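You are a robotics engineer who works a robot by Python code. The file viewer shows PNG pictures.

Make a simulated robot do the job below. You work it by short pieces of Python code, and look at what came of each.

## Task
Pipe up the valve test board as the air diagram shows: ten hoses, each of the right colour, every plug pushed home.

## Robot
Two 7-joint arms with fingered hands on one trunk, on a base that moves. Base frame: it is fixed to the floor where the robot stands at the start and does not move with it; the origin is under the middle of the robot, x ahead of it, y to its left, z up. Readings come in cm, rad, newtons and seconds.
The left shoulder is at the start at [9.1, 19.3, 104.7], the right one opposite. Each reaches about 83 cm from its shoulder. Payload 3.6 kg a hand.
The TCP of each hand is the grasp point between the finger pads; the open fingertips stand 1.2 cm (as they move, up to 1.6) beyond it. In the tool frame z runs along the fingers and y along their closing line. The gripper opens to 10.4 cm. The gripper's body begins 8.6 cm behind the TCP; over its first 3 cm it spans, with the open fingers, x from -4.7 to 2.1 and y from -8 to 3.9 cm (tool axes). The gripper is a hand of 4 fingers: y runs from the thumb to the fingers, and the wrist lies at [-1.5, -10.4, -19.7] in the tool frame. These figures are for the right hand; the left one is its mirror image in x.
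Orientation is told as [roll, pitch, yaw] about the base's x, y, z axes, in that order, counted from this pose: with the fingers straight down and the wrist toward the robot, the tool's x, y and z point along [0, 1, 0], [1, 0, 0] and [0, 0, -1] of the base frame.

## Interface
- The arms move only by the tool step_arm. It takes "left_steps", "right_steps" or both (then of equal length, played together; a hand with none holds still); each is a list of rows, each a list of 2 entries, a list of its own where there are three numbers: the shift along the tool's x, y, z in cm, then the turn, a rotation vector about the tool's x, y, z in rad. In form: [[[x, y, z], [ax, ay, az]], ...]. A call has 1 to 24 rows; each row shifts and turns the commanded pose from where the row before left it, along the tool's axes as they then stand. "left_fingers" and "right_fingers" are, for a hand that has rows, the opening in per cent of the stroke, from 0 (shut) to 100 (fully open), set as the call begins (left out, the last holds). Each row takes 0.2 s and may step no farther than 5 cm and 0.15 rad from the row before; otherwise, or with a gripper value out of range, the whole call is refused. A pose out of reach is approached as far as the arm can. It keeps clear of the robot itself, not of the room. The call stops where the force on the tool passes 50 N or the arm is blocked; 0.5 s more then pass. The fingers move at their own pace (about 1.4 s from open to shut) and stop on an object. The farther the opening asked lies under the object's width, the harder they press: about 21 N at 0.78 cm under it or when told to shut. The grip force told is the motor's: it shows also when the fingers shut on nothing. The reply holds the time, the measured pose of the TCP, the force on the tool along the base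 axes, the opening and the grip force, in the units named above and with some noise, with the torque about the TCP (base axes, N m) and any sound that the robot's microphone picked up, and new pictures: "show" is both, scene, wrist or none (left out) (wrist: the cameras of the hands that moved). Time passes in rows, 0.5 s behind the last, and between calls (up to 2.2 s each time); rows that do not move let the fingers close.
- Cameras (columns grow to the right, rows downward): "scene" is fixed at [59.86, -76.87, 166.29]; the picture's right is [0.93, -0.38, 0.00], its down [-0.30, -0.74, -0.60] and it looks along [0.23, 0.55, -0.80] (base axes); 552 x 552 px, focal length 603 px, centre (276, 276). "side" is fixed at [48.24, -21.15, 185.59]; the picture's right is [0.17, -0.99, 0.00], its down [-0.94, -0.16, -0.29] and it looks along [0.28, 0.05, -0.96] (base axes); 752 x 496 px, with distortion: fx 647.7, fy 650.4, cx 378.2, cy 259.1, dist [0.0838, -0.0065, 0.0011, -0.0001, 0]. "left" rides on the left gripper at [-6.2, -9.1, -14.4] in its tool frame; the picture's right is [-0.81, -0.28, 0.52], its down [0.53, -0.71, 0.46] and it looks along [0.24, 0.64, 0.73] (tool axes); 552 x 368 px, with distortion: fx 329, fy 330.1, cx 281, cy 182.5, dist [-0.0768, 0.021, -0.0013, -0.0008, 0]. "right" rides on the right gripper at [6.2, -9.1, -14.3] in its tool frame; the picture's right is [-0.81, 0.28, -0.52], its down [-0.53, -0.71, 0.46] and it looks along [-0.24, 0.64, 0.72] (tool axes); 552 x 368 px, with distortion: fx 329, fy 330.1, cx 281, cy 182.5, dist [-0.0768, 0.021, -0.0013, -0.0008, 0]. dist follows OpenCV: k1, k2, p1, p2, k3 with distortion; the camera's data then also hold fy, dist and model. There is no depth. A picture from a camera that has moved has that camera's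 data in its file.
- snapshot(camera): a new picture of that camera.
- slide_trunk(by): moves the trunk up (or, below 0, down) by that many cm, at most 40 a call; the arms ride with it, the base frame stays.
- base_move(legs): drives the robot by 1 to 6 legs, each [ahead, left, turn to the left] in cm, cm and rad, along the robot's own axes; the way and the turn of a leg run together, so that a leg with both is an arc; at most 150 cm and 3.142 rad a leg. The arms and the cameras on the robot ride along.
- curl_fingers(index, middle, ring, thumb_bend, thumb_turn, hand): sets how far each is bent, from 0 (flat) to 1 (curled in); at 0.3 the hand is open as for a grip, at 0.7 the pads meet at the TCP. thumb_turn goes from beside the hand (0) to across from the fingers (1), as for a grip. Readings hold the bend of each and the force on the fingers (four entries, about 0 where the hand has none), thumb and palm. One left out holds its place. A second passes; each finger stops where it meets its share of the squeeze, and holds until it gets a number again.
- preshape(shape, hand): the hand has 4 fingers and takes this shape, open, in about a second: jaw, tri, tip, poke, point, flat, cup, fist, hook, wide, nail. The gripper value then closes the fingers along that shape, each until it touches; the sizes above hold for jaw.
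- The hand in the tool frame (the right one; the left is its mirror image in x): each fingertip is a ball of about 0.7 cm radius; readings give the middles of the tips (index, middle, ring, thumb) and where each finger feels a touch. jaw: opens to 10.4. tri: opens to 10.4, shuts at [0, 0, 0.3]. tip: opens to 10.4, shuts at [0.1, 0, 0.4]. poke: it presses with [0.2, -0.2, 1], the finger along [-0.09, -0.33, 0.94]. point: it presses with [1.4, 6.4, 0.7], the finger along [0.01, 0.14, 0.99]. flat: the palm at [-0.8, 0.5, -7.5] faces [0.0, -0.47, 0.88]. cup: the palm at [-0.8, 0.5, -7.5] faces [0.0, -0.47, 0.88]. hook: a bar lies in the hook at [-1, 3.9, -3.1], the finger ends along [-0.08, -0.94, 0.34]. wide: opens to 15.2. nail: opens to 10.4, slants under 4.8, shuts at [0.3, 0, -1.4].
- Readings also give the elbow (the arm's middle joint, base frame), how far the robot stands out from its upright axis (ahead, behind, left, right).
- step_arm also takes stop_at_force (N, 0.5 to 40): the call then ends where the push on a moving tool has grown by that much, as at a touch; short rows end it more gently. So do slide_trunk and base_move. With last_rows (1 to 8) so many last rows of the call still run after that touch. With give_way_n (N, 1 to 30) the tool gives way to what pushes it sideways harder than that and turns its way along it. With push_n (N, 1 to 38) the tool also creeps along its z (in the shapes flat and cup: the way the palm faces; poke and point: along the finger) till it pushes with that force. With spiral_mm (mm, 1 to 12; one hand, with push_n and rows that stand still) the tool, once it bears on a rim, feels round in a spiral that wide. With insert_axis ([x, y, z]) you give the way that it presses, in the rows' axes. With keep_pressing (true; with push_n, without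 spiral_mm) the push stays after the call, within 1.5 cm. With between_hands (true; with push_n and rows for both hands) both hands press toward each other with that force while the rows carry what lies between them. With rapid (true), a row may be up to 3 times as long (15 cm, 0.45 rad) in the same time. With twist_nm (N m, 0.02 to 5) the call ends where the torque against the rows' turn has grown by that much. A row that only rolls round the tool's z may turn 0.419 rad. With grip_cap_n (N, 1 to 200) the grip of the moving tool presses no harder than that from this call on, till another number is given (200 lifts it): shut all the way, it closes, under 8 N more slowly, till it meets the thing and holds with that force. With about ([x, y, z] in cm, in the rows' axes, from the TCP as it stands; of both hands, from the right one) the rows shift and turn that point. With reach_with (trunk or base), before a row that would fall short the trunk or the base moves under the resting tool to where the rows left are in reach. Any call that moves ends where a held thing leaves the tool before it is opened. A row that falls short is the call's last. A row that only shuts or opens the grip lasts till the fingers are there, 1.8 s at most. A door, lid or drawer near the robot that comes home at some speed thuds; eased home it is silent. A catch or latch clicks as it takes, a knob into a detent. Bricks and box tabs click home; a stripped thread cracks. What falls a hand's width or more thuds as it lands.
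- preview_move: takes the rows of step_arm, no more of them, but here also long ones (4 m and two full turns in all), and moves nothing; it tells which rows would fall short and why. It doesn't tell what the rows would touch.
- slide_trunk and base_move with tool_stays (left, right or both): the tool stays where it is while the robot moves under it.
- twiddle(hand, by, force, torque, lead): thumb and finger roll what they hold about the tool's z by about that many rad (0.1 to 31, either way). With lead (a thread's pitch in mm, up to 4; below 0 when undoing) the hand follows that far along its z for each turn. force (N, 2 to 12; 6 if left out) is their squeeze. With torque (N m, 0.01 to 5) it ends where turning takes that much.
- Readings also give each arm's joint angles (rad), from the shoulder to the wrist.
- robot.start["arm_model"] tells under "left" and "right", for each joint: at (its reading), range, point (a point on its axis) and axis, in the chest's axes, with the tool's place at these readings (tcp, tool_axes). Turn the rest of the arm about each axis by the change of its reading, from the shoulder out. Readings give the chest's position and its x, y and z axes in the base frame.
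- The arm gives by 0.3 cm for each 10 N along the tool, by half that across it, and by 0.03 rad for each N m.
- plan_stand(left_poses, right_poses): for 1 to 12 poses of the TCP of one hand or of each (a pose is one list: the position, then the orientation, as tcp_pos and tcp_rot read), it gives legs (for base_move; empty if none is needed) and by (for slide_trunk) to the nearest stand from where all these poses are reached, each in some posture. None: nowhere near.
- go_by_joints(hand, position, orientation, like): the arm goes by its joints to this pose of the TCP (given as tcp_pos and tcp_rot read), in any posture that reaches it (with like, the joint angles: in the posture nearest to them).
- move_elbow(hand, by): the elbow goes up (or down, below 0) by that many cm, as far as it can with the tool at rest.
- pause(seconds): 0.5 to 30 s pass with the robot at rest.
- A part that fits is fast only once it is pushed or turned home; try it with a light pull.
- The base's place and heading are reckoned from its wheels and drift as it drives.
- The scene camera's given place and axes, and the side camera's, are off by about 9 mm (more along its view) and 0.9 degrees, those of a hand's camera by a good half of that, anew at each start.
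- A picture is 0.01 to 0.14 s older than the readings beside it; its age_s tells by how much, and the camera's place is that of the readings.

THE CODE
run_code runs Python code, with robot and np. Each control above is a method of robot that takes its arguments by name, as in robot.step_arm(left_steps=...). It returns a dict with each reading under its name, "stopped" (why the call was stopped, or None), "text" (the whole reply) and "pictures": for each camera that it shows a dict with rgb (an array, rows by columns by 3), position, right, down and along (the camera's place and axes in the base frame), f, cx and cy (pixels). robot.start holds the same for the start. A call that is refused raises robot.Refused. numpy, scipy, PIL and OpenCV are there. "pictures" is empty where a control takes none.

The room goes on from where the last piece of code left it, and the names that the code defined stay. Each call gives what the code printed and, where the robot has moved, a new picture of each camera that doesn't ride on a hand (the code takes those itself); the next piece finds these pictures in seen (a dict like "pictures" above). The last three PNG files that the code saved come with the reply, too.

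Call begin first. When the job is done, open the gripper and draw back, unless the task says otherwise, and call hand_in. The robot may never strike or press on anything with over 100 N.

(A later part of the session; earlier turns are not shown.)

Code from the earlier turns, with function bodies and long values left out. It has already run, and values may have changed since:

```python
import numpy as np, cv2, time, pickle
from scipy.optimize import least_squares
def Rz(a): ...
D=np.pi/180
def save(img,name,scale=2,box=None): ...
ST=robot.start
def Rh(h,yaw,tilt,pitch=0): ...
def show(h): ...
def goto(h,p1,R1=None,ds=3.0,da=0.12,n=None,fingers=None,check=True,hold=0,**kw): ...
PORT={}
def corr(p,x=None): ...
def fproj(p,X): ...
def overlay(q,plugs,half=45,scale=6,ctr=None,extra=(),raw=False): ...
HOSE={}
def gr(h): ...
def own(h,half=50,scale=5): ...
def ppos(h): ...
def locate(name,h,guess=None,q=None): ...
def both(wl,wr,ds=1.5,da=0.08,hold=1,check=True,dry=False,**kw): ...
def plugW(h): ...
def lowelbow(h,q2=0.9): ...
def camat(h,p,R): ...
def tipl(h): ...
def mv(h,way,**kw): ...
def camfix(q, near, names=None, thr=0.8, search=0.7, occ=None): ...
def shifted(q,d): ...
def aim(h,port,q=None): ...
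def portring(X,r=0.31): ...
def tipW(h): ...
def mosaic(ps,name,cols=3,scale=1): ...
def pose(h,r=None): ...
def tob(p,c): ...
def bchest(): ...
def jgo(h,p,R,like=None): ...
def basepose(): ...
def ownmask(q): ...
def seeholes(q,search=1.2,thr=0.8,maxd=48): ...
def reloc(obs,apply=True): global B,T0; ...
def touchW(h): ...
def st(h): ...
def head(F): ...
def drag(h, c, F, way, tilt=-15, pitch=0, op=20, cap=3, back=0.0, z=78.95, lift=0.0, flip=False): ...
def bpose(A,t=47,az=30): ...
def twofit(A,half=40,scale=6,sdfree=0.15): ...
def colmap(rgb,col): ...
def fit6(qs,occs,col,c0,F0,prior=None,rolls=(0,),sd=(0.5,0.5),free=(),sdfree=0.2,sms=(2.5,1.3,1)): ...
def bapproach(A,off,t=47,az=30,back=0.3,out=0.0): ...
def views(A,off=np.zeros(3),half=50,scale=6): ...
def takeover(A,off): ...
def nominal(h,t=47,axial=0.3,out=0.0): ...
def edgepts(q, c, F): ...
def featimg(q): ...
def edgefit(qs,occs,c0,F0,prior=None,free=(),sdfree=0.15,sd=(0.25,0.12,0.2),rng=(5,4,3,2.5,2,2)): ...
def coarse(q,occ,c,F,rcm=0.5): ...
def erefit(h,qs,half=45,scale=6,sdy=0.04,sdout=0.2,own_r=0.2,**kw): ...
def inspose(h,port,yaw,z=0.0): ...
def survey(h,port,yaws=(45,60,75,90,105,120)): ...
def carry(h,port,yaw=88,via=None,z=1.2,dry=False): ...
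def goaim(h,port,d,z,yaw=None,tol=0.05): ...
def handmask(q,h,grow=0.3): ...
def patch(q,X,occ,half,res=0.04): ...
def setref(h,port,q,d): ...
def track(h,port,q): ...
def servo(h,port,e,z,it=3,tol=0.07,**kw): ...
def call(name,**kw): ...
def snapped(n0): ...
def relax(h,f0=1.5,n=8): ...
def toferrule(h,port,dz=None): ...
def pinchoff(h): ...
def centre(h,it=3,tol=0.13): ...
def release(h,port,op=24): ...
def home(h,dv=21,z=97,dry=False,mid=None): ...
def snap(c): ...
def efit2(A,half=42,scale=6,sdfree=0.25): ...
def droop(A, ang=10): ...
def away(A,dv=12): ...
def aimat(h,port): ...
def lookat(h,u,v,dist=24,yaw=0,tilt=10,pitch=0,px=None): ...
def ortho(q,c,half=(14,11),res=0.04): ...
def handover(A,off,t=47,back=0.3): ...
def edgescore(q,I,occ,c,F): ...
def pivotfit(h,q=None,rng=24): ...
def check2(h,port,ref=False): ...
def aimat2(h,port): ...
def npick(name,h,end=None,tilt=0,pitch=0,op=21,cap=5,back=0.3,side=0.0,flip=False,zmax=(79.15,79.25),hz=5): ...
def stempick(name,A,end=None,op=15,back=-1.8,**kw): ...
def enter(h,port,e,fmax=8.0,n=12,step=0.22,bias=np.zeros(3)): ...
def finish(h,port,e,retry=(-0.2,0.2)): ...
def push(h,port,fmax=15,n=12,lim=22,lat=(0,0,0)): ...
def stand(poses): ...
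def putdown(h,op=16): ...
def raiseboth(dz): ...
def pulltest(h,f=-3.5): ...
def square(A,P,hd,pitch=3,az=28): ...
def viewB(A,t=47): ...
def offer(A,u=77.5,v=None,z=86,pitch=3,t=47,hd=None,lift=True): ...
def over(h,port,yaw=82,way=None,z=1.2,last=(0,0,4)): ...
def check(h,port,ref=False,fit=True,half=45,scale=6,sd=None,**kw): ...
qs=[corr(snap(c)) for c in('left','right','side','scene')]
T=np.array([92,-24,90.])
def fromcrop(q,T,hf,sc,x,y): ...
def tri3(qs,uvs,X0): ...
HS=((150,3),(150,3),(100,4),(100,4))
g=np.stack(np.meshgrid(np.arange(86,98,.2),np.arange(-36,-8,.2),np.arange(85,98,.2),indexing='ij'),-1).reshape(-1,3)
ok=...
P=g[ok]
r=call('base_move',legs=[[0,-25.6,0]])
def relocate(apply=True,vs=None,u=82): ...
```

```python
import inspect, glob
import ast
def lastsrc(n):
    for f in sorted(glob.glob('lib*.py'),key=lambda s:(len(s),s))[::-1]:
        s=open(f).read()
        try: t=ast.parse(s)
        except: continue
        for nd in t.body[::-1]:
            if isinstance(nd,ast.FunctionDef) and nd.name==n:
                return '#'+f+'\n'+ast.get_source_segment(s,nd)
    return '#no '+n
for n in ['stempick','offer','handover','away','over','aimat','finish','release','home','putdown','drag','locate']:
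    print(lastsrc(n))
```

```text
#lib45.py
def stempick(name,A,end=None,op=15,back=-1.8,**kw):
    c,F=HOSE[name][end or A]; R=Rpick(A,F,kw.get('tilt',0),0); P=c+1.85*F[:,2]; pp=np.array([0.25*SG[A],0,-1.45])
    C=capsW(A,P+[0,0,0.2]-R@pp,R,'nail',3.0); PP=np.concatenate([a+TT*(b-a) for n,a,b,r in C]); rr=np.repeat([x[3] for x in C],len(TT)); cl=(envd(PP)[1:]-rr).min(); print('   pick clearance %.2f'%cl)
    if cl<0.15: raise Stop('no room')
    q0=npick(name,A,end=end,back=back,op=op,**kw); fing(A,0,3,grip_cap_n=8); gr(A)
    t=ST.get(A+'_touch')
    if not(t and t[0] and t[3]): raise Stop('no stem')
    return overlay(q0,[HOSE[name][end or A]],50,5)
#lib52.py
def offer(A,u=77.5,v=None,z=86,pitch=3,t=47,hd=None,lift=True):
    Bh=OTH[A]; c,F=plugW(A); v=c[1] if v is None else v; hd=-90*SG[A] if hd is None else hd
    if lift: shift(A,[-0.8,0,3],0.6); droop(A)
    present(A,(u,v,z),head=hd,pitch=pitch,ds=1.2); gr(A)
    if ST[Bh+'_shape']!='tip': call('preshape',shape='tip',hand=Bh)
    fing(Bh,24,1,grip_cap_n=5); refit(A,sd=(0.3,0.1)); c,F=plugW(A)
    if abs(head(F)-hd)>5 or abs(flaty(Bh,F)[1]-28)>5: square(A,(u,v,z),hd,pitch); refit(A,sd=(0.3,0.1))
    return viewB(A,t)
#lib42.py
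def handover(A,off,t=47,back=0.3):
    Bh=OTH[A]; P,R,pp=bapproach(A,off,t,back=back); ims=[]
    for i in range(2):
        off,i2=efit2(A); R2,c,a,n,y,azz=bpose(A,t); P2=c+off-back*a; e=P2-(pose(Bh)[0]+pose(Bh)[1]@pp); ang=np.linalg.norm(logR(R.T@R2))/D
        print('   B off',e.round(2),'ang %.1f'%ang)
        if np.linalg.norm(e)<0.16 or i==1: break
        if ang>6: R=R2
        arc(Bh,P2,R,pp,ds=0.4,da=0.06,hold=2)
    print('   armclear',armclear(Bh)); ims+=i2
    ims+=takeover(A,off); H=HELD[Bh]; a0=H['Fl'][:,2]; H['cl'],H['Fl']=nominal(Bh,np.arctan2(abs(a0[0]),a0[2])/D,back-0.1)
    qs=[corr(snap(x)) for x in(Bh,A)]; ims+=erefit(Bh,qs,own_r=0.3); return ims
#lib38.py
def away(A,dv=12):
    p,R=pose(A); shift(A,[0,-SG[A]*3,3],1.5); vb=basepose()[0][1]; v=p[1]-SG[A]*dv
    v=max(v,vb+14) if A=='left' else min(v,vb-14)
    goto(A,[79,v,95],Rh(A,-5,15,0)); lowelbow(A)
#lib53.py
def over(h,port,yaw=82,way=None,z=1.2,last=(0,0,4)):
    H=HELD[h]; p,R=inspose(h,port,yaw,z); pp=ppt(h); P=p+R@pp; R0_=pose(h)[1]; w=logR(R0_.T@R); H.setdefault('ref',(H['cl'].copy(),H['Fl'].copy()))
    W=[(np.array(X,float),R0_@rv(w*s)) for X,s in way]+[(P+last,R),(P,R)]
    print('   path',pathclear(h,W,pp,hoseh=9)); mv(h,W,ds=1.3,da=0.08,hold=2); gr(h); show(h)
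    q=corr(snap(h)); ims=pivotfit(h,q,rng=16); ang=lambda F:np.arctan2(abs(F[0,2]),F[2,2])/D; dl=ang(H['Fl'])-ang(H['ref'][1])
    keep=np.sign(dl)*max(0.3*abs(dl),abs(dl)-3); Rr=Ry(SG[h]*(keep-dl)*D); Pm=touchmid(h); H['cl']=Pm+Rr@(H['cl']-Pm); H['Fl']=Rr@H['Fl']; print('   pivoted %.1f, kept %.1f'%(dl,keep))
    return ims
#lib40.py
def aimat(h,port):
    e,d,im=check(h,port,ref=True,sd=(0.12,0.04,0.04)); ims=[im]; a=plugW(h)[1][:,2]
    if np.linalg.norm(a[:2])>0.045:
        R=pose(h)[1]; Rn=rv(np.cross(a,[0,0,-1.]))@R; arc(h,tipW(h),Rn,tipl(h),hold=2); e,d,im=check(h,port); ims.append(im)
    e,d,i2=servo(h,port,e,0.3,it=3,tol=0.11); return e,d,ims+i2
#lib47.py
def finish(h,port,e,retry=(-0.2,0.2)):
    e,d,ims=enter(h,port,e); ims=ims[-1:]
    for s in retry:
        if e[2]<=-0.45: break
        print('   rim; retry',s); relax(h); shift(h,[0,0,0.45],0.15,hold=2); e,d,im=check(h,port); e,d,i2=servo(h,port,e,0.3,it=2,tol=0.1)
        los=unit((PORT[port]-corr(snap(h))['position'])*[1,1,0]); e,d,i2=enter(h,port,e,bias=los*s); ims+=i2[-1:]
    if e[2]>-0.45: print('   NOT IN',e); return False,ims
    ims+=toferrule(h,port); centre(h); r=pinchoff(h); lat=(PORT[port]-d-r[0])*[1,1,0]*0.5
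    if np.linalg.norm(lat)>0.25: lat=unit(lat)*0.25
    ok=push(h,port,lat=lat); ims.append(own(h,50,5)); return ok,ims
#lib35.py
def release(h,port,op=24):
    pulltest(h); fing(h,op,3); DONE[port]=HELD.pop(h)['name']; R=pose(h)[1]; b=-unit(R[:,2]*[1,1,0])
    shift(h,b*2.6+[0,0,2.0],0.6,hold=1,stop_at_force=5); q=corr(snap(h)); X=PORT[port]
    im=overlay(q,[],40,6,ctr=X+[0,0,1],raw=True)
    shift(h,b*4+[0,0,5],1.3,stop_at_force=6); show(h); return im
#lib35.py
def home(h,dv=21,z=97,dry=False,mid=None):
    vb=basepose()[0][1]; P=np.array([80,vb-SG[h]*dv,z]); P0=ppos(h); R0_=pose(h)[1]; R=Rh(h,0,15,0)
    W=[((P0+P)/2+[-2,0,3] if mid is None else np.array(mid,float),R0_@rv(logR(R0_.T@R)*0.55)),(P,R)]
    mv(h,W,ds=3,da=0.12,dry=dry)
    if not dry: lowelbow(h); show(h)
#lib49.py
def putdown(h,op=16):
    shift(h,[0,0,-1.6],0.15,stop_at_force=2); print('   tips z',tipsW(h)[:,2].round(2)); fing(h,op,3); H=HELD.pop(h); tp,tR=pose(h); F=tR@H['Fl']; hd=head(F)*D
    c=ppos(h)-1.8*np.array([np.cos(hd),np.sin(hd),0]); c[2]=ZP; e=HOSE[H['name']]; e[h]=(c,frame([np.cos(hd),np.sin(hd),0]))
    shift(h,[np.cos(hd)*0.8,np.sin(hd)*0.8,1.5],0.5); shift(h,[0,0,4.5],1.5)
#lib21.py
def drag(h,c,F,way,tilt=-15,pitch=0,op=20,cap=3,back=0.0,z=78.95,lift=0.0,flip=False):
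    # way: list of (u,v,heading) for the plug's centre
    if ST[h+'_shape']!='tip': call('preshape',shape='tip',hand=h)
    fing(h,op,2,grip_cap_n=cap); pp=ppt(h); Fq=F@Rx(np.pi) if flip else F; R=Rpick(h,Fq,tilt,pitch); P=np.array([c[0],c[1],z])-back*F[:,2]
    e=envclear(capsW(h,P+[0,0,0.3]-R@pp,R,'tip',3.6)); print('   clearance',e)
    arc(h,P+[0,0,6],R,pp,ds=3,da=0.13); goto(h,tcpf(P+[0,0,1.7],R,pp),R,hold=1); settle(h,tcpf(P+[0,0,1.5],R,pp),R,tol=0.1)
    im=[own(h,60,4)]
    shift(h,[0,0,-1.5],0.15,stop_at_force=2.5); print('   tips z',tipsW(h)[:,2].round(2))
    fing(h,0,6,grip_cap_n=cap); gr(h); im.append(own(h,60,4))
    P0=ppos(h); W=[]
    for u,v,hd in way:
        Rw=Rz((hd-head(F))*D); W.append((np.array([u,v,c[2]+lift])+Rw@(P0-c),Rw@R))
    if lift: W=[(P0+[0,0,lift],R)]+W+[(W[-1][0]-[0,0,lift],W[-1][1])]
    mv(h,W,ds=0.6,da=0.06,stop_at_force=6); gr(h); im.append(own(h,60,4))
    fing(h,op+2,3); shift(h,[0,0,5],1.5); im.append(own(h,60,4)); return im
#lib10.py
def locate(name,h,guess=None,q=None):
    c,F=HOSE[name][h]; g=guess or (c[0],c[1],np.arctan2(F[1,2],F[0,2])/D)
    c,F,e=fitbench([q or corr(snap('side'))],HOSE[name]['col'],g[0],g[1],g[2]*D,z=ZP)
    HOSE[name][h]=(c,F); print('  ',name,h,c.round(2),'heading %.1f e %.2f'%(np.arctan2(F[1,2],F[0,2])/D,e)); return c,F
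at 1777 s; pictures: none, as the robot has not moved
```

```python
for n in ['goto','mv','both','raiseboth','shift','fing','Rh','pose','st','show','gr','topview','ortho','mosaic','own','relocate','stand','lowelbow','inspose','enter','regrip','pulltest','snap','corr','call']:
    print(lastsrc(n))
```

```text
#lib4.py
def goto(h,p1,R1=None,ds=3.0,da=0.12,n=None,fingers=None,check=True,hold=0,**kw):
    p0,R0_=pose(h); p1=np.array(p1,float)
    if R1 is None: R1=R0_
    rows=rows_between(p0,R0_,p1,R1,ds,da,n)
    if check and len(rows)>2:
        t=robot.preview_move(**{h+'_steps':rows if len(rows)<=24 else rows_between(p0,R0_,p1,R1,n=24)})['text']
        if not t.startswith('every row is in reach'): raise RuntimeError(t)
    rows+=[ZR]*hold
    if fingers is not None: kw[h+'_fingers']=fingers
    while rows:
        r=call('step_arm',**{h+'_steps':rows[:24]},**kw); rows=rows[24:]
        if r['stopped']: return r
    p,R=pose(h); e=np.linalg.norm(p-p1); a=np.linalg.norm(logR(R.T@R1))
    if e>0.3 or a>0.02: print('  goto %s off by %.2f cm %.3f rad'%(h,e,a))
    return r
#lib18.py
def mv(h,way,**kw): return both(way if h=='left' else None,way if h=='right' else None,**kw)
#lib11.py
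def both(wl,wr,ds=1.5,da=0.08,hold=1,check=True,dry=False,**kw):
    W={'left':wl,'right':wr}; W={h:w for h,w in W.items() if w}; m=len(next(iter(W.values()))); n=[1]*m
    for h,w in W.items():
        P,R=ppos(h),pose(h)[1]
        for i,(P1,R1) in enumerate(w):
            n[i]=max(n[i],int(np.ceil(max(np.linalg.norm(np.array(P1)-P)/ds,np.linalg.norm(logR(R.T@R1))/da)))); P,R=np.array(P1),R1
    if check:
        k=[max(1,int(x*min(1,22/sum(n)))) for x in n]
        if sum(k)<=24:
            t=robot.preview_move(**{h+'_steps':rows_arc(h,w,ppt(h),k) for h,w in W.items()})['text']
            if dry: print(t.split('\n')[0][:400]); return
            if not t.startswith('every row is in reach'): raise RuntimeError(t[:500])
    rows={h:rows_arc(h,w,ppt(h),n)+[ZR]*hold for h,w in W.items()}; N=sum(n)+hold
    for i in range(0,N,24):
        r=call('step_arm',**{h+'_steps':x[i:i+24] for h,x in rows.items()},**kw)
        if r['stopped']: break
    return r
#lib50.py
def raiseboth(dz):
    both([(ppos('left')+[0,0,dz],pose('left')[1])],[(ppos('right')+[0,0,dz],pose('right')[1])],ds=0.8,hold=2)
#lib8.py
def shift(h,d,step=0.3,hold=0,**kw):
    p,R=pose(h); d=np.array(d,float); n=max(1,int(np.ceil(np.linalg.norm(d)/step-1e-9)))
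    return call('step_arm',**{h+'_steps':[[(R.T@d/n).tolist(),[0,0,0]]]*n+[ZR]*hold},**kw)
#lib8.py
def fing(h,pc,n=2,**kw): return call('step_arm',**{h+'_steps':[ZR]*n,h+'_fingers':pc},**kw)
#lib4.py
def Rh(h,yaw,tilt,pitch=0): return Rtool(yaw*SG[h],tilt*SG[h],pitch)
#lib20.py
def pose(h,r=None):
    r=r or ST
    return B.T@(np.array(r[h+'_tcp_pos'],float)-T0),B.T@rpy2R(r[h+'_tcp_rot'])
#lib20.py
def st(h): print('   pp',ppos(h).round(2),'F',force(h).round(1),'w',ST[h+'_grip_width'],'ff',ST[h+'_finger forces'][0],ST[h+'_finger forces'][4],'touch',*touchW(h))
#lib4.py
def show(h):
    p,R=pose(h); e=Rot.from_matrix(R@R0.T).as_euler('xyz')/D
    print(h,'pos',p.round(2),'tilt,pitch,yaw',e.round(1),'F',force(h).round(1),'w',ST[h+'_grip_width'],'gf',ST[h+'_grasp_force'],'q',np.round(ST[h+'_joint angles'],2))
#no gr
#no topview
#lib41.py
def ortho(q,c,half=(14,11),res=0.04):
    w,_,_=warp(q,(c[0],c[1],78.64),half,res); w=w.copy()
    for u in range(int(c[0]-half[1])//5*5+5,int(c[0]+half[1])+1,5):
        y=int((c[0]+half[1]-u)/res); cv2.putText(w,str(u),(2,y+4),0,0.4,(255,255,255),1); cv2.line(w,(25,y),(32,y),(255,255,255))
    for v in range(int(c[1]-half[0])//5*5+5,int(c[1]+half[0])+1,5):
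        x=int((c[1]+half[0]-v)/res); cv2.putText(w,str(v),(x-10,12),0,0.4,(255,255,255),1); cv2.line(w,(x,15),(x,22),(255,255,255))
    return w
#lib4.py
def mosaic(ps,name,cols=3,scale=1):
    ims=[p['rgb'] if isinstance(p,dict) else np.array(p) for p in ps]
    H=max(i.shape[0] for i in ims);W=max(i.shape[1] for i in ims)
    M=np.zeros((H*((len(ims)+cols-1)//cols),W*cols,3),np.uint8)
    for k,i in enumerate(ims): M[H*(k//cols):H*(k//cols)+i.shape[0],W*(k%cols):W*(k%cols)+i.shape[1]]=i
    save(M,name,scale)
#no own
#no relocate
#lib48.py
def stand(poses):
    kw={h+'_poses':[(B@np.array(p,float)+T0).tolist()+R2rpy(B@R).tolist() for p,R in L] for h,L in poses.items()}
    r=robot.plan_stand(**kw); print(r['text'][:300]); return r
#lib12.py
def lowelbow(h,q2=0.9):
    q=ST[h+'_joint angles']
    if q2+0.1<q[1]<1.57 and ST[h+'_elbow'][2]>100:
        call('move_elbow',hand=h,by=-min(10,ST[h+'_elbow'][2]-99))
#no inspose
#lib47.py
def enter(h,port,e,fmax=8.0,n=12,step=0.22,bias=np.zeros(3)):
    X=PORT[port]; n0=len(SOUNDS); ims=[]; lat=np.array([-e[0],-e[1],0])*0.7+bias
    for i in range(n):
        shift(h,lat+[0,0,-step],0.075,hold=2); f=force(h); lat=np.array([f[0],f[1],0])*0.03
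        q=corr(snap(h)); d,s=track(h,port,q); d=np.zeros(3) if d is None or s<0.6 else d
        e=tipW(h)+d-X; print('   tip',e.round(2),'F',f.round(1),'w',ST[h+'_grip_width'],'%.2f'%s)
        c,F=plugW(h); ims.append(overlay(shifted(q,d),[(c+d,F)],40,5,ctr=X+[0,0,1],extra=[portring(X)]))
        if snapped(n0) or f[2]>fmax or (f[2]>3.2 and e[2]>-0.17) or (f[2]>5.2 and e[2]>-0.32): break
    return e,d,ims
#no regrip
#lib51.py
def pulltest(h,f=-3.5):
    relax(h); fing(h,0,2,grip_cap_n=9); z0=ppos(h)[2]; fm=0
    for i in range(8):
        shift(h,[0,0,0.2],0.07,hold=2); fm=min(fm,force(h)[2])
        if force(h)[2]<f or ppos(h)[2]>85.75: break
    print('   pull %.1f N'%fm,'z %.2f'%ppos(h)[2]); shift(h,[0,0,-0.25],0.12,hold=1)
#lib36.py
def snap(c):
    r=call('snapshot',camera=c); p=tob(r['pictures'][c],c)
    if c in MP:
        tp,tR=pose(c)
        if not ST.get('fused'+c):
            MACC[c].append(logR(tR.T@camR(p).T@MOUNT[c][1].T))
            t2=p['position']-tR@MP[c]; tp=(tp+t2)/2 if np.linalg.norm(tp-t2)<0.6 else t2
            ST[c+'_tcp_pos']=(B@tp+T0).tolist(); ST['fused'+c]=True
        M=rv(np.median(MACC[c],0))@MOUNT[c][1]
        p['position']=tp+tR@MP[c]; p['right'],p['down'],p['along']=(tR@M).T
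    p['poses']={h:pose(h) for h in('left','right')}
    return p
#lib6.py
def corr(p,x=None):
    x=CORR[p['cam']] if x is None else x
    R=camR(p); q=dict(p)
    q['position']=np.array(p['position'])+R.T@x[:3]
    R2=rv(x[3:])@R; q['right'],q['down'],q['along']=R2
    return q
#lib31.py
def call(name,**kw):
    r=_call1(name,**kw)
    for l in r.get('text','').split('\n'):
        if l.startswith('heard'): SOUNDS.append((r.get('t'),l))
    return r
at 1777 s; pictures: none, as the robot has not moved
```

```python
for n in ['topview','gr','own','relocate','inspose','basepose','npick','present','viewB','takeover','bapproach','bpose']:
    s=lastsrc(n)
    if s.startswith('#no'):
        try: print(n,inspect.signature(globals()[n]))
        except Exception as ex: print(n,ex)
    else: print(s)
qs=corr(snap('side')); qc=corr(snap('scene'))
save(qs['rgb'],'a.png',1.5); save(qc['rgb'],'b.png',1.6)
save(np.vstack([ortho(qs,(76,-28),(42,19),0.07),ortho(qc,(76,-28),(42,19),0.07)]),'c.png',1)
show('left');show('right')
```

```text
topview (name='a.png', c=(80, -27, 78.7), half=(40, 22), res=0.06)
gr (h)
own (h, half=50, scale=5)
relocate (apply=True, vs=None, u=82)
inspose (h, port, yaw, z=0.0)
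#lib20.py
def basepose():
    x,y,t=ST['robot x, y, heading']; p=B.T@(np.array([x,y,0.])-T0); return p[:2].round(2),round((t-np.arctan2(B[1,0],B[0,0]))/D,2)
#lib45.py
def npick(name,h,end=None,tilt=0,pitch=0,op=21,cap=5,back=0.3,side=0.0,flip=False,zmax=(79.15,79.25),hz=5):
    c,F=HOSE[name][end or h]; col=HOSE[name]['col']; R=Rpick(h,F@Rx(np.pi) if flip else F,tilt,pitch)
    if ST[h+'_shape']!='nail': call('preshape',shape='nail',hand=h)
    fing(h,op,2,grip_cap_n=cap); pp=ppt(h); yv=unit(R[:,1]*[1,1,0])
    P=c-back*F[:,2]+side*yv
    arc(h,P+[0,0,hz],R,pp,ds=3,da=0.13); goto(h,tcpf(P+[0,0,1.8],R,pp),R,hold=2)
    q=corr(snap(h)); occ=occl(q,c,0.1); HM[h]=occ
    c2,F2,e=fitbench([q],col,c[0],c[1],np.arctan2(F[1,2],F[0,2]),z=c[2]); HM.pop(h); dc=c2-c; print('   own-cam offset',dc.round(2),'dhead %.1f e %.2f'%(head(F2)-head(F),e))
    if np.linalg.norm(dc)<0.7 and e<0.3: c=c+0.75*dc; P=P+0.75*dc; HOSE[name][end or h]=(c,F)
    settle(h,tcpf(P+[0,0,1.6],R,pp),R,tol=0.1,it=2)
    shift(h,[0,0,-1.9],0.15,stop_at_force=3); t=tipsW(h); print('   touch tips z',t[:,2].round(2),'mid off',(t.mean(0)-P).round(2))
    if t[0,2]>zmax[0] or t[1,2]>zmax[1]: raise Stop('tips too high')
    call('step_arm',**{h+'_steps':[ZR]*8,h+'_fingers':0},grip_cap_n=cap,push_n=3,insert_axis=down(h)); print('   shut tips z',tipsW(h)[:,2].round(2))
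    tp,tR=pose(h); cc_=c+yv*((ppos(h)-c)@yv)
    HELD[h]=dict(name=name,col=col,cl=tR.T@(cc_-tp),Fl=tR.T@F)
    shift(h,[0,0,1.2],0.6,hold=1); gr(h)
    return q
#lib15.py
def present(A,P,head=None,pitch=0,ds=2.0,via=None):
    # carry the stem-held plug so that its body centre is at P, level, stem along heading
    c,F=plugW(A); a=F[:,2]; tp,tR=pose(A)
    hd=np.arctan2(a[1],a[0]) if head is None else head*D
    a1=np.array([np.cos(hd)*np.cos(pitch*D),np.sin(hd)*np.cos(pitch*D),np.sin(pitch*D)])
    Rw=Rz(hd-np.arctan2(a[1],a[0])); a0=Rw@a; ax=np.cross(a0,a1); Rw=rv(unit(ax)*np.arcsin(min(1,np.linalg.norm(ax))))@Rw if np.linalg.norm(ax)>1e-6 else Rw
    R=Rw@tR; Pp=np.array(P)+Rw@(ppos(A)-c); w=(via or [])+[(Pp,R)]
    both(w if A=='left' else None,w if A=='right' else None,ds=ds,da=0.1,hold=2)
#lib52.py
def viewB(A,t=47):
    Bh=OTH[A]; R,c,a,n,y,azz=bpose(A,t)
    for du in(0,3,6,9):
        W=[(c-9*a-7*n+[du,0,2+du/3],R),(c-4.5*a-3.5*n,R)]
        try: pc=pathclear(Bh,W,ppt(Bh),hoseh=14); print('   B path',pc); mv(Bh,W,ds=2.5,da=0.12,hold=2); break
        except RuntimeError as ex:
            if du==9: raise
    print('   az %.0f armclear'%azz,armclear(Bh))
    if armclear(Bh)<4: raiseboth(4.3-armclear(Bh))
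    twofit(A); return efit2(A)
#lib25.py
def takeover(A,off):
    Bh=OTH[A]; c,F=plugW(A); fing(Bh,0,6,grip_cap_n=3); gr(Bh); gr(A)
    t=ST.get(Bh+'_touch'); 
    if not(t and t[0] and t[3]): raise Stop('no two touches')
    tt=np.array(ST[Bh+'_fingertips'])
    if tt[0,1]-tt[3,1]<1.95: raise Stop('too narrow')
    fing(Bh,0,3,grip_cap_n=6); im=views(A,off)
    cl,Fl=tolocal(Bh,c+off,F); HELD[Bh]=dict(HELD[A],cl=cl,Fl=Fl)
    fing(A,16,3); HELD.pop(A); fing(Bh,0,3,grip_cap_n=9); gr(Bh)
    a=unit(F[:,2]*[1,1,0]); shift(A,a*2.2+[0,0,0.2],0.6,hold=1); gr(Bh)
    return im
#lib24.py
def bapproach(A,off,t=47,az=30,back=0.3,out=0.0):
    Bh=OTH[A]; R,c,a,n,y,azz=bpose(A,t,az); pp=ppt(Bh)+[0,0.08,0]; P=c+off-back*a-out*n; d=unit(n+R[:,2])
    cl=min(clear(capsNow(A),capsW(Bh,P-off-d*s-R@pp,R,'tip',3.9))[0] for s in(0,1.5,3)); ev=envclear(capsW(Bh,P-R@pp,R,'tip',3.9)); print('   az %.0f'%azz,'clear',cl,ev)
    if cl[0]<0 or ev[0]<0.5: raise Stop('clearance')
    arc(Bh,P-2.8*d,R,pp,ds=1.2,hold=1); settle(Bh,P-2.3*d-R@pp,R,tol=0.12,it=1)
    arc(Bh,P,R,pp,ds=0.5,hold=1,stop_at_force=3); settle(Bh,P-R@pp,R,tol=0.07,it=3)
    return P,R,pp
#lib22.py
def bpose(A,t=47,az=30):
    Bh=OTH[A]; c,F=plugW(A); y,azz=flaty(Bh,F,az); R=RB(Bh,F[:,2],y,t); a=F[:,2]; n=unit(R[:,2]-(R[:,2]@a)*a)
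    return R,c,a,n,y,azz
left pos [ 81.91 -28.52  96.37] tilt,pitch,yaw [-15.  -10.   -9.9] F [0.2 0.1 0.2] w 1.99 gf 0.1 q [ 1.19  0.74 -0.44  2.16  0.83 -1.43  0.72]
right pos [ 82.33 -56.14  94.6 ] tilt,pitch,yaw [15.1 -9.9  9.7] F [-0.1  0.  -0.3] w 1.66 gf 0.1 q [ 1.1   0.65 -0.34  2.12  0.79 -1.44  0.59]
at 1777 s; pictures: a.png, b.png, c.png
```

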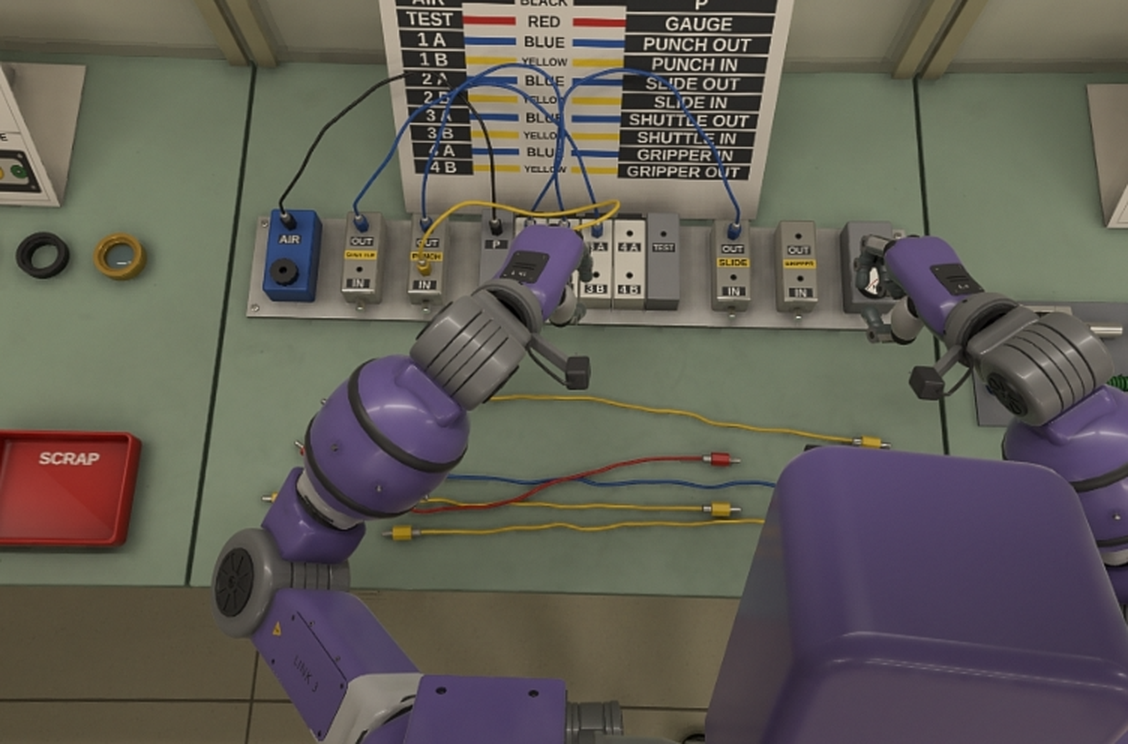

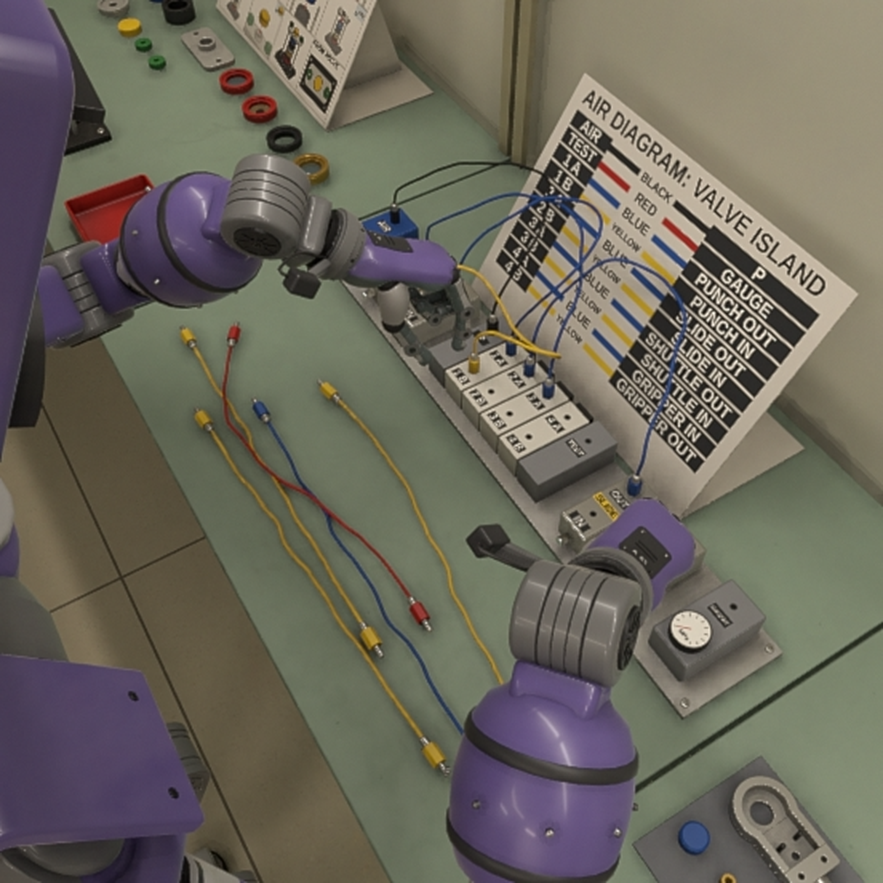

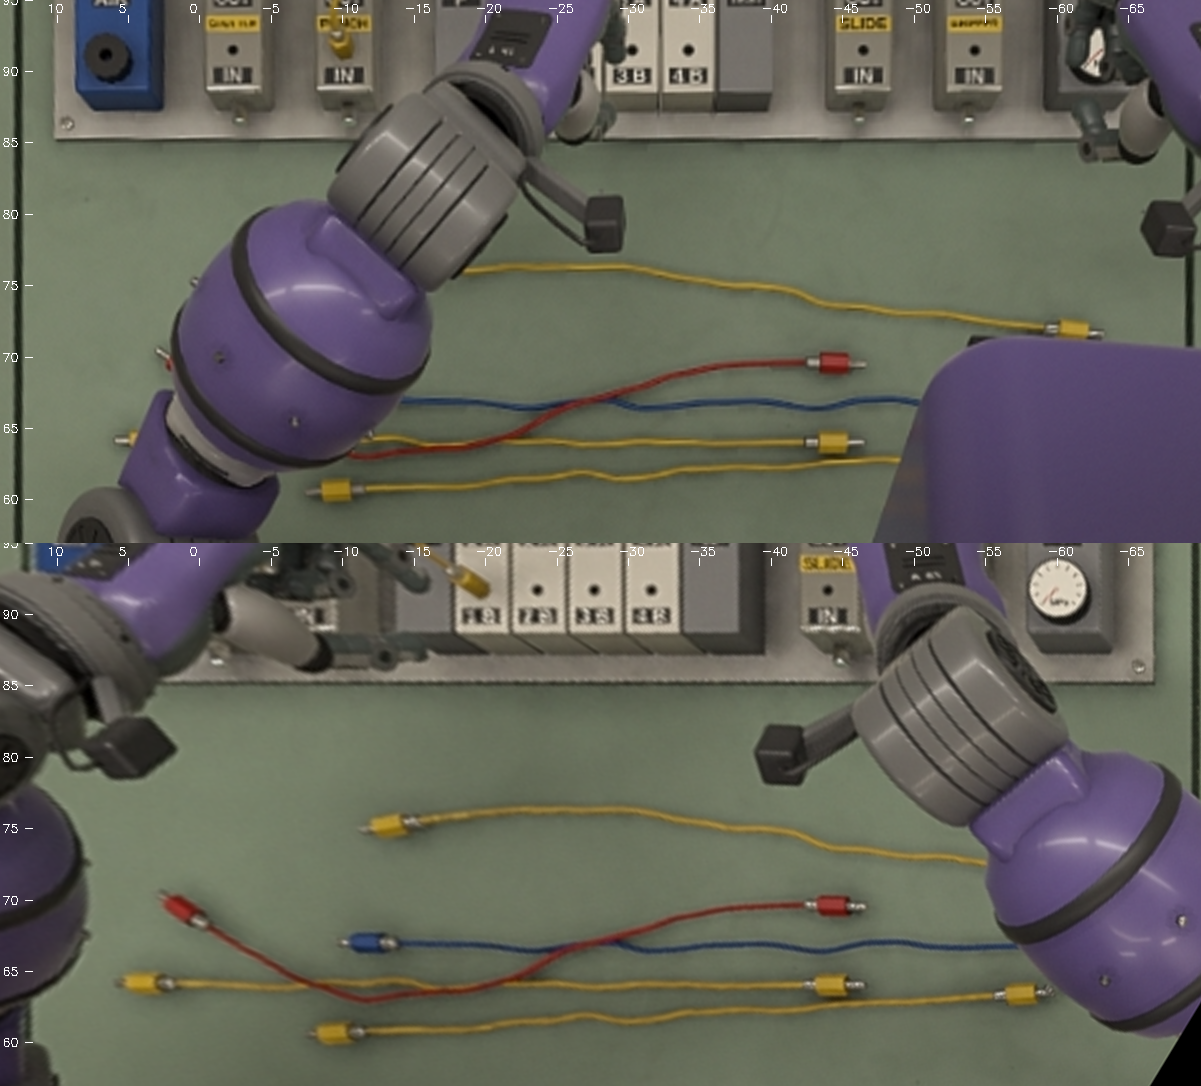

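```python
print(HOSE.keys(), PORT.keys())
locate('r','right',(69.5,-44.3,-90),q=qs)
locate('r','left',(69.4,1.3,57),q=qc)
for p in ['GA','GRo','GRi','SLi']:
    print(p); survey('left',p,(70,80,90,100))
for p in ['TEST','4A','4B','2B']:
    print(p); survey('right',p,(70,80,90,100))
print(ST.get('chest position') or [k for k in ST if 'chest' in k])
```

```text
dict_keys(['k', 'b1', 'y1', 'y2', 'b2', 'r', 'b3', 'y3', 'y4', 'b4']) dict_keys(['AIR', 'SHo', 'SHi', 'PUo', 'PUi', 'P', '1A', '1B', '2A', '2B', '3A', '3B', '4A', '4B', 'TEST', 'SLo', 'SLi', 'GRo', 'GRi', 'GA'])
   r right [ 69.57 -44.3   78.64] heading -90.9 e 0.13
   r left [69.22  1.01 78.64] heading 56.1 e 0.13
GA
Traceback (most recent call last):
  File "code162", line 5, in <module>
    print(p); survey('left',p,(70,80,90,100))
              ~~~~~~^^^^^^^^^^^^^^^^^^^^^^^^^
  File "code96", line 6, in survey
    p,R=inspose(h,port,yaw,-0.8); C=capsW(h,p,R,'tip',2.3); C2=[c for c in C if c[0] not in('i0','t0')]
        ~~~~~~~^^^^^^^^^^^^^^^^^
  File "code96", line 3, in inspose
    R=upright(h,yaw); return PORT[port]+[0,0,z]-R@tipl(h),R
KeyError: 'left'
at 1777 s; pictures: none, as the robot has not moved
```

```python
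r=call('slide_trunk',by=8,tool_stays='both'); print(r['stopped'],[ (k,ST[k]) for k in ST if 'chest' in k][:1])
goto('left',[76,-3,94],Rh('left',-10,10,0)); lowelbow('left'); show('left')
qs=corr(snap('side')); qc=corr(snap('scene'))
locate('r','right',q=qs)
ims=[stempick('r','left')]
ims.append(own('left',50,5))
mosaic(ims,'a.png',2); show('left')
```

```text
None [('chest position', [37.85, -36.5, 123.18])]
left pos [75.82 -3.23 94.12] tilt,pitch,yaw [-10.3  -0.3  10.1] F [ 0.1 -0.   0.4] w 1.99 gf 0.0 q [ 0.39  0.94  0.2   1.95  0.91 -1.28  0.44]
   r right [ 69.56 -44.3   78.64] heading -90.9 e 0.13
   pick clearance 6.13
   own-cam offset [-0.1   0.14  0.  ] dhead -0.3 e 0.13
   touch tips z [78.8  78.85] mid off [-0.03 -0.    0.18]
   shut tips z [78.82 78.94]
  left w 0.25 gf 5.2 ff 3.3 3.4 tips [-0.41  0.61 -1.45] [-0.31 -0.93 -1.62] touch [[-0.27, 0.07, -1.31], [-0.31, -0.47, -1.44]] F [-0.1 -0.3 -0.5]
  left w 0.10 gf 7.6 ff 6.2 6.2 tips [-0.41  0.61 -1.45] [-0.22 -0.99 -1.49] touch [[-0.38, 0.08, -1.24], [-0.3, -0.35, -1.4]] F [ 0.1 -0.3 -0.3]
left pos [70.4   2.84 78.28] tilt,pitch,yaw [  0.1  -0.2 -33.8] F [ 0.1 -0.3 -0.3] w 0.1 gf 7.6 q [ 0.26  0.9   0.14  1.44  1.43 -1.03 -0.95]
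at 1798 s; pictures: scene, side, a.png
```

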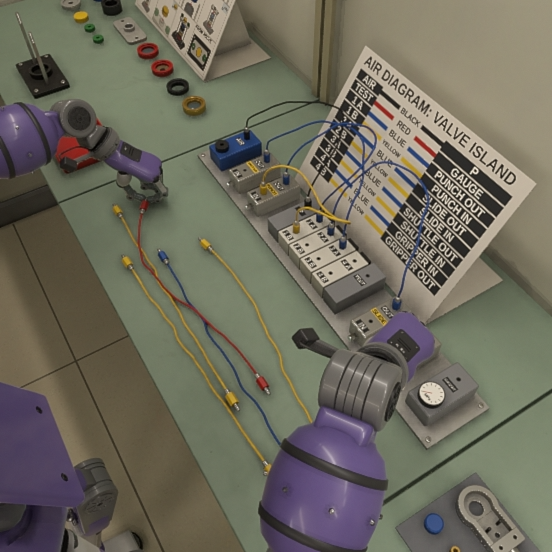

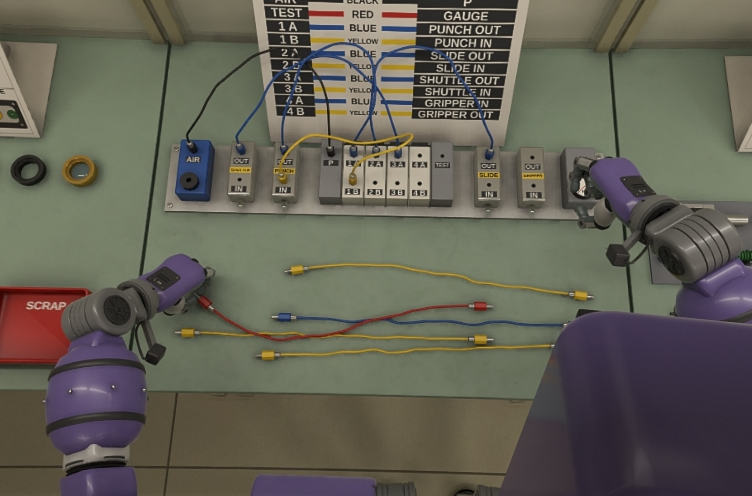

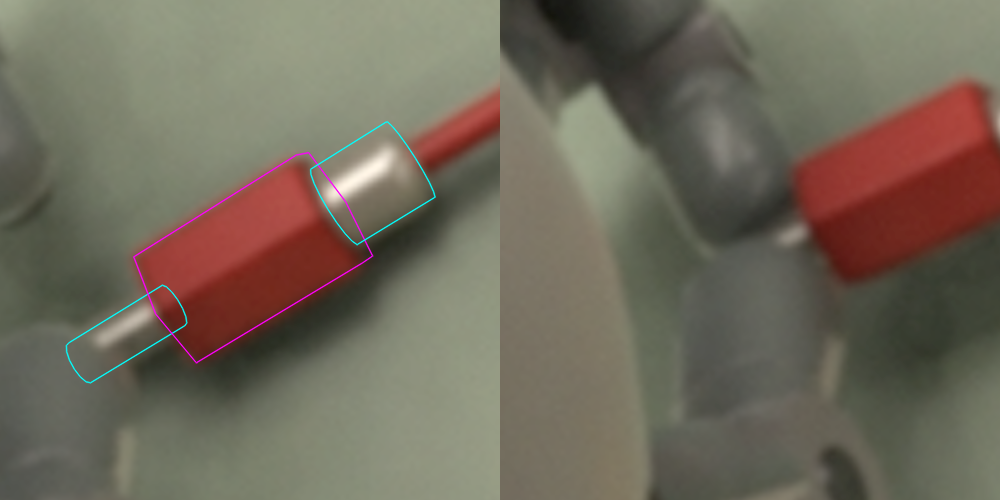

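```python
ims=[stempick('r','right',hz=4)]
RL=pose('left')[1]; RR=pose('right')[1]
both([(ppos('left')+[0,-0.5,8],RL)],[(ppos('right')+[0,0.3,8],RR)],ds=0.9,hold=1); gr('left');gr('right')
RL2=Rz((90-head(plugW('left')[1]))*D)@RL
both([(np.array([80,-14,88.]),RL2)],[(np.array([79,-63,88.]),RR)],ds=1.2,hold=1); gr('left');gr('right')
show('left');show('right')
mosaic(ims+[own('left',50,5),own('right',50,5)],'a.png',3)
```

```text
pick clearance 11.98
   own-cam offset [ 0.01 -0.13  0.  ] dhead 1.5 e 0.14
   touch tips z [78.73 78.79] mid off [-0.03 -0.11  0.12]
   shut tips z [78.69 78.79]
  right w 0.01 gf 3.1 ff 2.9 3.1 tips [ 0.39  0.67 -1.38] [ 0.14 -1.14 -1.52] touch [[0.31, 0.1, -1.14], [0.28, -0.45, -1.33]] F [0.8 0.2 0.6]
  right w 0.02 gf 3.7 ff 3.6 3.6 tips [ 0.39  0.67 -1.38] [ 0.14 -1.14 -1.52] touch [[0.4, 0.15, -1.2], [0.26, -0.54, -1.39]] F [-0.2 -0.1 -0.3]
  left w 0.08 gf 7.8 ff 7.0 7.0 tips [-0.37  0.42 -1.43] [-0.49 -1.03 -1.46] touch [[-0.4, 0.08, -1.29], [-0.34, -0.52, -1.45]] F [-0.5 -0.9 -0.9]
  right w 0.02 gf 3.5 ff 3.6 3.7 tips [ 0.42  0.43 -1.34] [ 0.14 -1.14 -1.52] touch [[0.41, 0.07, -1.15], [0.29, -0.51, -1.34]] F [ 0.1 -0.2 -0.5]
  left w 0.00 gf 8.0 ff 6.2 6.5 tips [-0.37  0.42 -1.43] [-0.32 -0.97 -1.49] touch [[-0.34, 0.11, -1.26], [-0.29, -0.5, -1.34]] F [-0.7 -0.2  0.5]
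  right w 0.01 gf 3.6 ff 3.2 3.7 tips [ 0.42  0.43 -1.34] [ 0.31 -1.11 -1.46] touch [[0.38, -0.06, -1.19], [0.32, -0.55, -1.31]] F [0.4 0.6 0.7]
left pos [ 80.28 -13.51  86.64] tilt,pitch,yaw [ 0.1 -0.2  0.3] F [-0.7 -0.2  0.5] w 0.0 gf 8.0 q [ 0.64  0.66 -0.2   1.88  0.5  -1.31  0.37]
right pos [ 79.38 -63.3   86.48] tilt,pitch,yaw [-0.1  0.  -0.9] F [0.4 0.6 0.7] w 0.01 gf 3.6 q [ 0.72  0.62 -0.42  1.95  0.39 -1.38  0.56]
at 1817 s; pictures: scene, side, a.png
```

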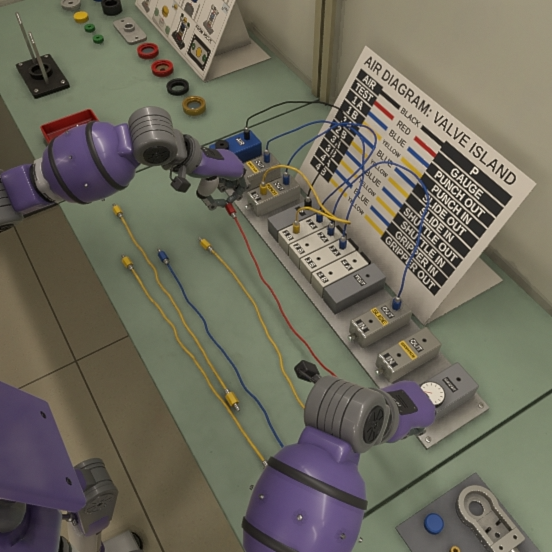

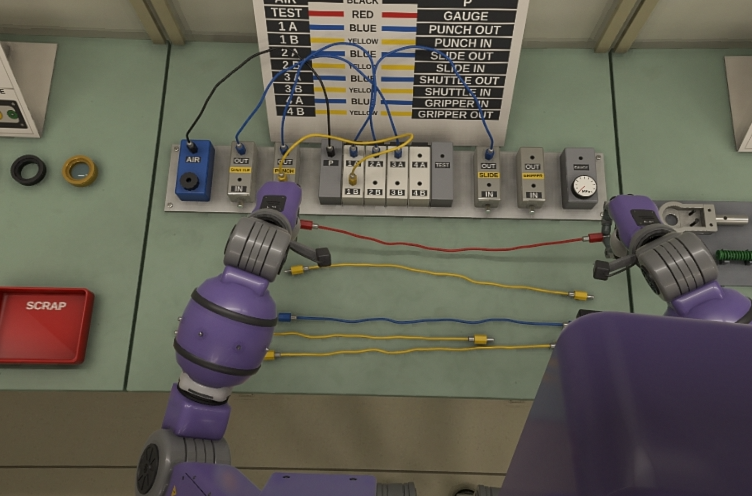

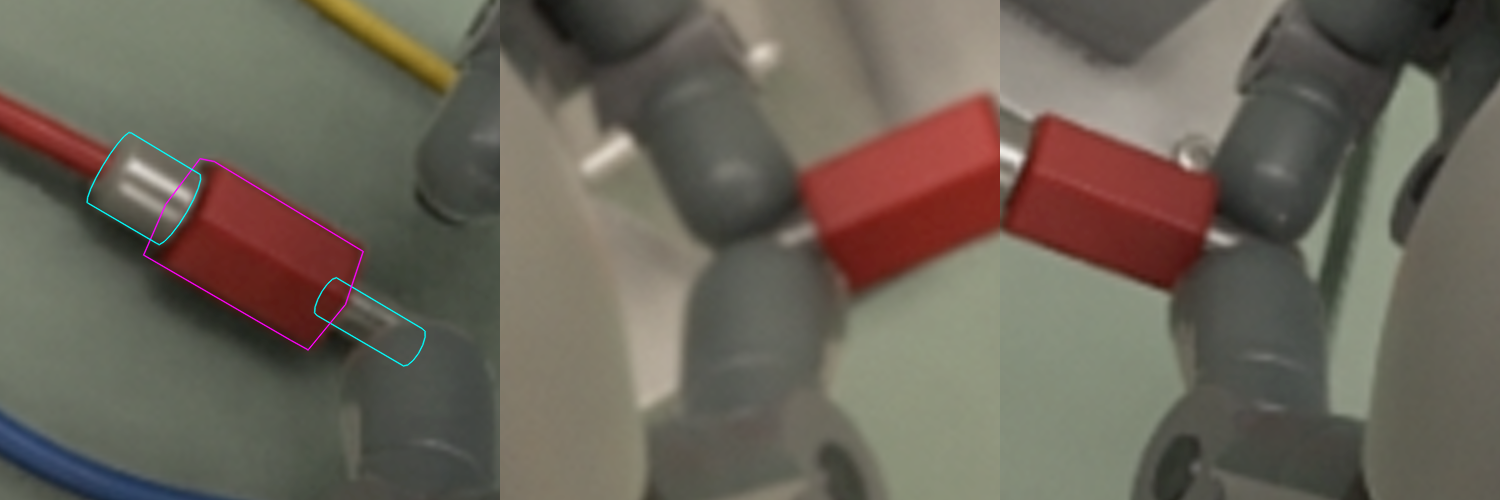

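```python
both([(np.array([80.2,-22.5,83.]),RL2),(np.array([80.2,-23,80.2]),RL2)],[(np.array([78.5,-64.5,87.]),RR),(np.array([78,-65,86.5]),RR)],ds=1.0,hold=1); gr('left');gr('right')
putdown('left')
goto('left',[79,-29,94],Rh('left',0,20,0)); 
r=call('slide_trunk',by=-8,tool_stays='both'); print(r['stopped'],ST['chest position']); gr('right')
show('left');show('right')
mosaic([own('right',50,5)],'a.png',3)
```

```text
left w 0.06 gf 8.4 ff 6.6 6.3 tips [-0.37  0.42 -1.43] [-0.32 -0.97 -1.49] touch [[-0.49, 0.13, -1.27], [-0.31, -0.54, -1.25]] F [-0.6  1.1 -0.4]
  right w 0.01 gf 3.7 ff 3.2 3.7 tips [ 0.42  0.43 -1.34] [ 0.31 -1.11 -1.46] touch [[0.36, -0.1, -1.21], [0.42, -0.64, -1.35]] F [0.2 0.4 0.1]
   tips z [78.81 78.85]
None [39.82, -36.32, 114.86]
  right w 0.01 gf 3.4 ff 3.4 3.6 tips [ 0.42  0.43 -1.34] [ 0.31 -1.11 -1.46] touch [[0.39, 0.03, -1.18], [0.28, -0.56, -1.28]] F [-0.6 -0.   0.5]
left pos [ 79.03 -29.06  94.07] tilt,pitch,yaw [-20.1  -0.3  -0.3] F [-0.2  0.6  0.5] w 1.68 gf 0.0 q [ 1.02  0.4  -0.18  2.21  0.63 -1.8   0.69]
right pos [ 78.48 -65.37  85.14] tilt,pitch,yaw [-0.1 -0.1 -0.9] F [-0.6 -0.   0.5] w 0.01 gf 3.4 q [ 0.86  0.72 -0.3   2.15  0.53 -1.57  0.58]
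at 1830 s; pictures: scene, side, a.png
```

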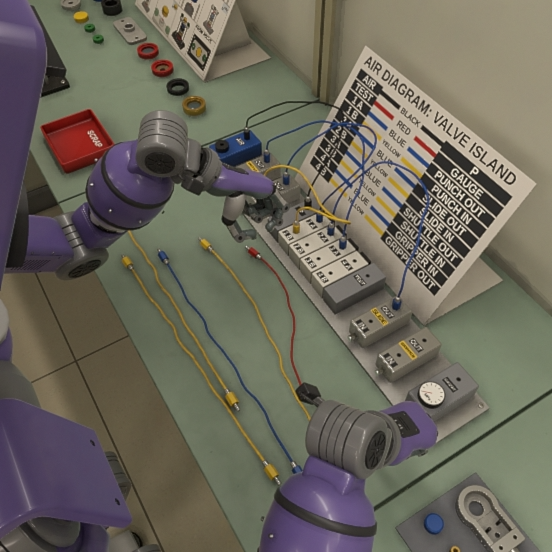

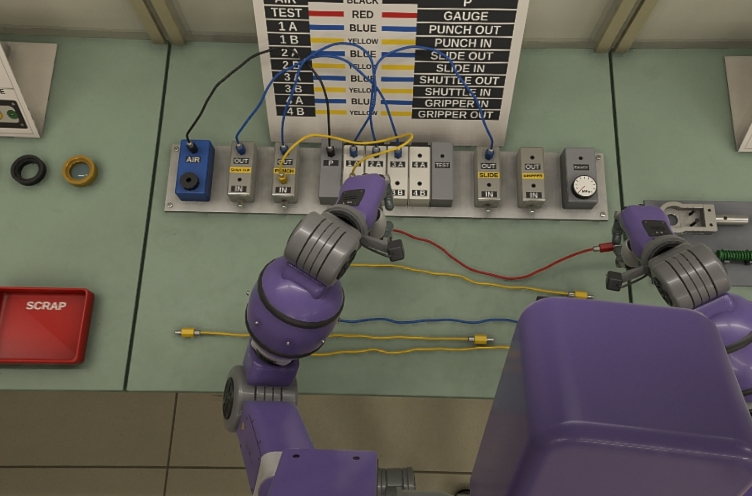

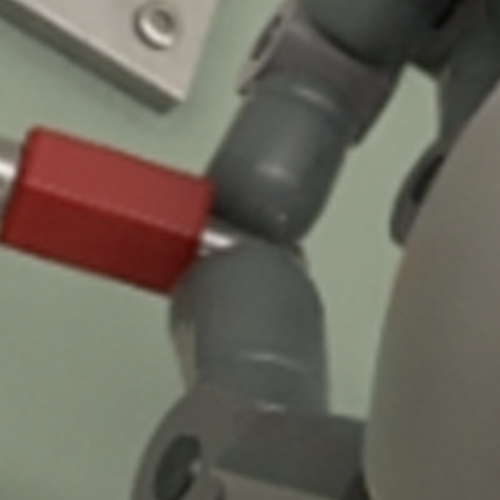

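```python
off,i2=offer('right',v=-63,hd=-92,lift=False)
print(off); mosaic(i2,'a.png',3); show('left');show('right')
```

```text
right w 0.01 gf 3.5 ff 3.3 3.5 tips [ 0.42  0.43 -1.34] [ 0.31 -1.11 -1.46] touch [[0.4, -0.01, -1.24], [0.37, -0.47, -1.3]] F [-0.2  0.3 -0.1]
   fit right ang -105.5 ydev 7.7 | axial -1.69 out -0.01 y -0.16 | off-flat 26.9 e 0.0083 [-0.02]
   fit right ang -106.7 ydev 8.3 | axial -1.70 out -0.03 y -0.18 | off-flat 27.1 e 0.0076 [0.04]
   B path [8.95, ('t0', 0), 4.71]
   az 28 armclear 4.2
   fit right ang -107.5 ydev 7.4 | axial -1.70 out -0.03 y -0.17 | off-flat 26.9 e 0.0070 pitch 5.2 B offset [-0.03  0.03 -0.07] [0.01 0.  ]
   efit right ang -108.0 ydev 4.4 | axial -1.65 out 0.11 y -0.07 | off-flat 27.7 e 0.32 n 116 pitch 6.0 head -95.0 B offset [ 0.01  0.04 -0.03]
[ 0.007  0.038 -0.029]
left pos [ 75.68 -57.71  88.83] tilt,pitch,yaw [-47.2 -27.6   0.5] F [ 0.4 -0.3  0.1] w 2.51 gf 0.0 q [ 0.73  0.11 -0.84  2.03 -0.2  -0.77  1.14]
right pos [ 77.48 -64.59  84.58] tilt,pitch,yaw [11.7  4.4 -9.9] F [-0.3 -0.  -0.3] w 0.01 gf 3.9 q [ 0.78  0.66 -0.17  2.14  0.61 -1.58  0.72]
at 1839 s; pictures: scene, side, a.png
```

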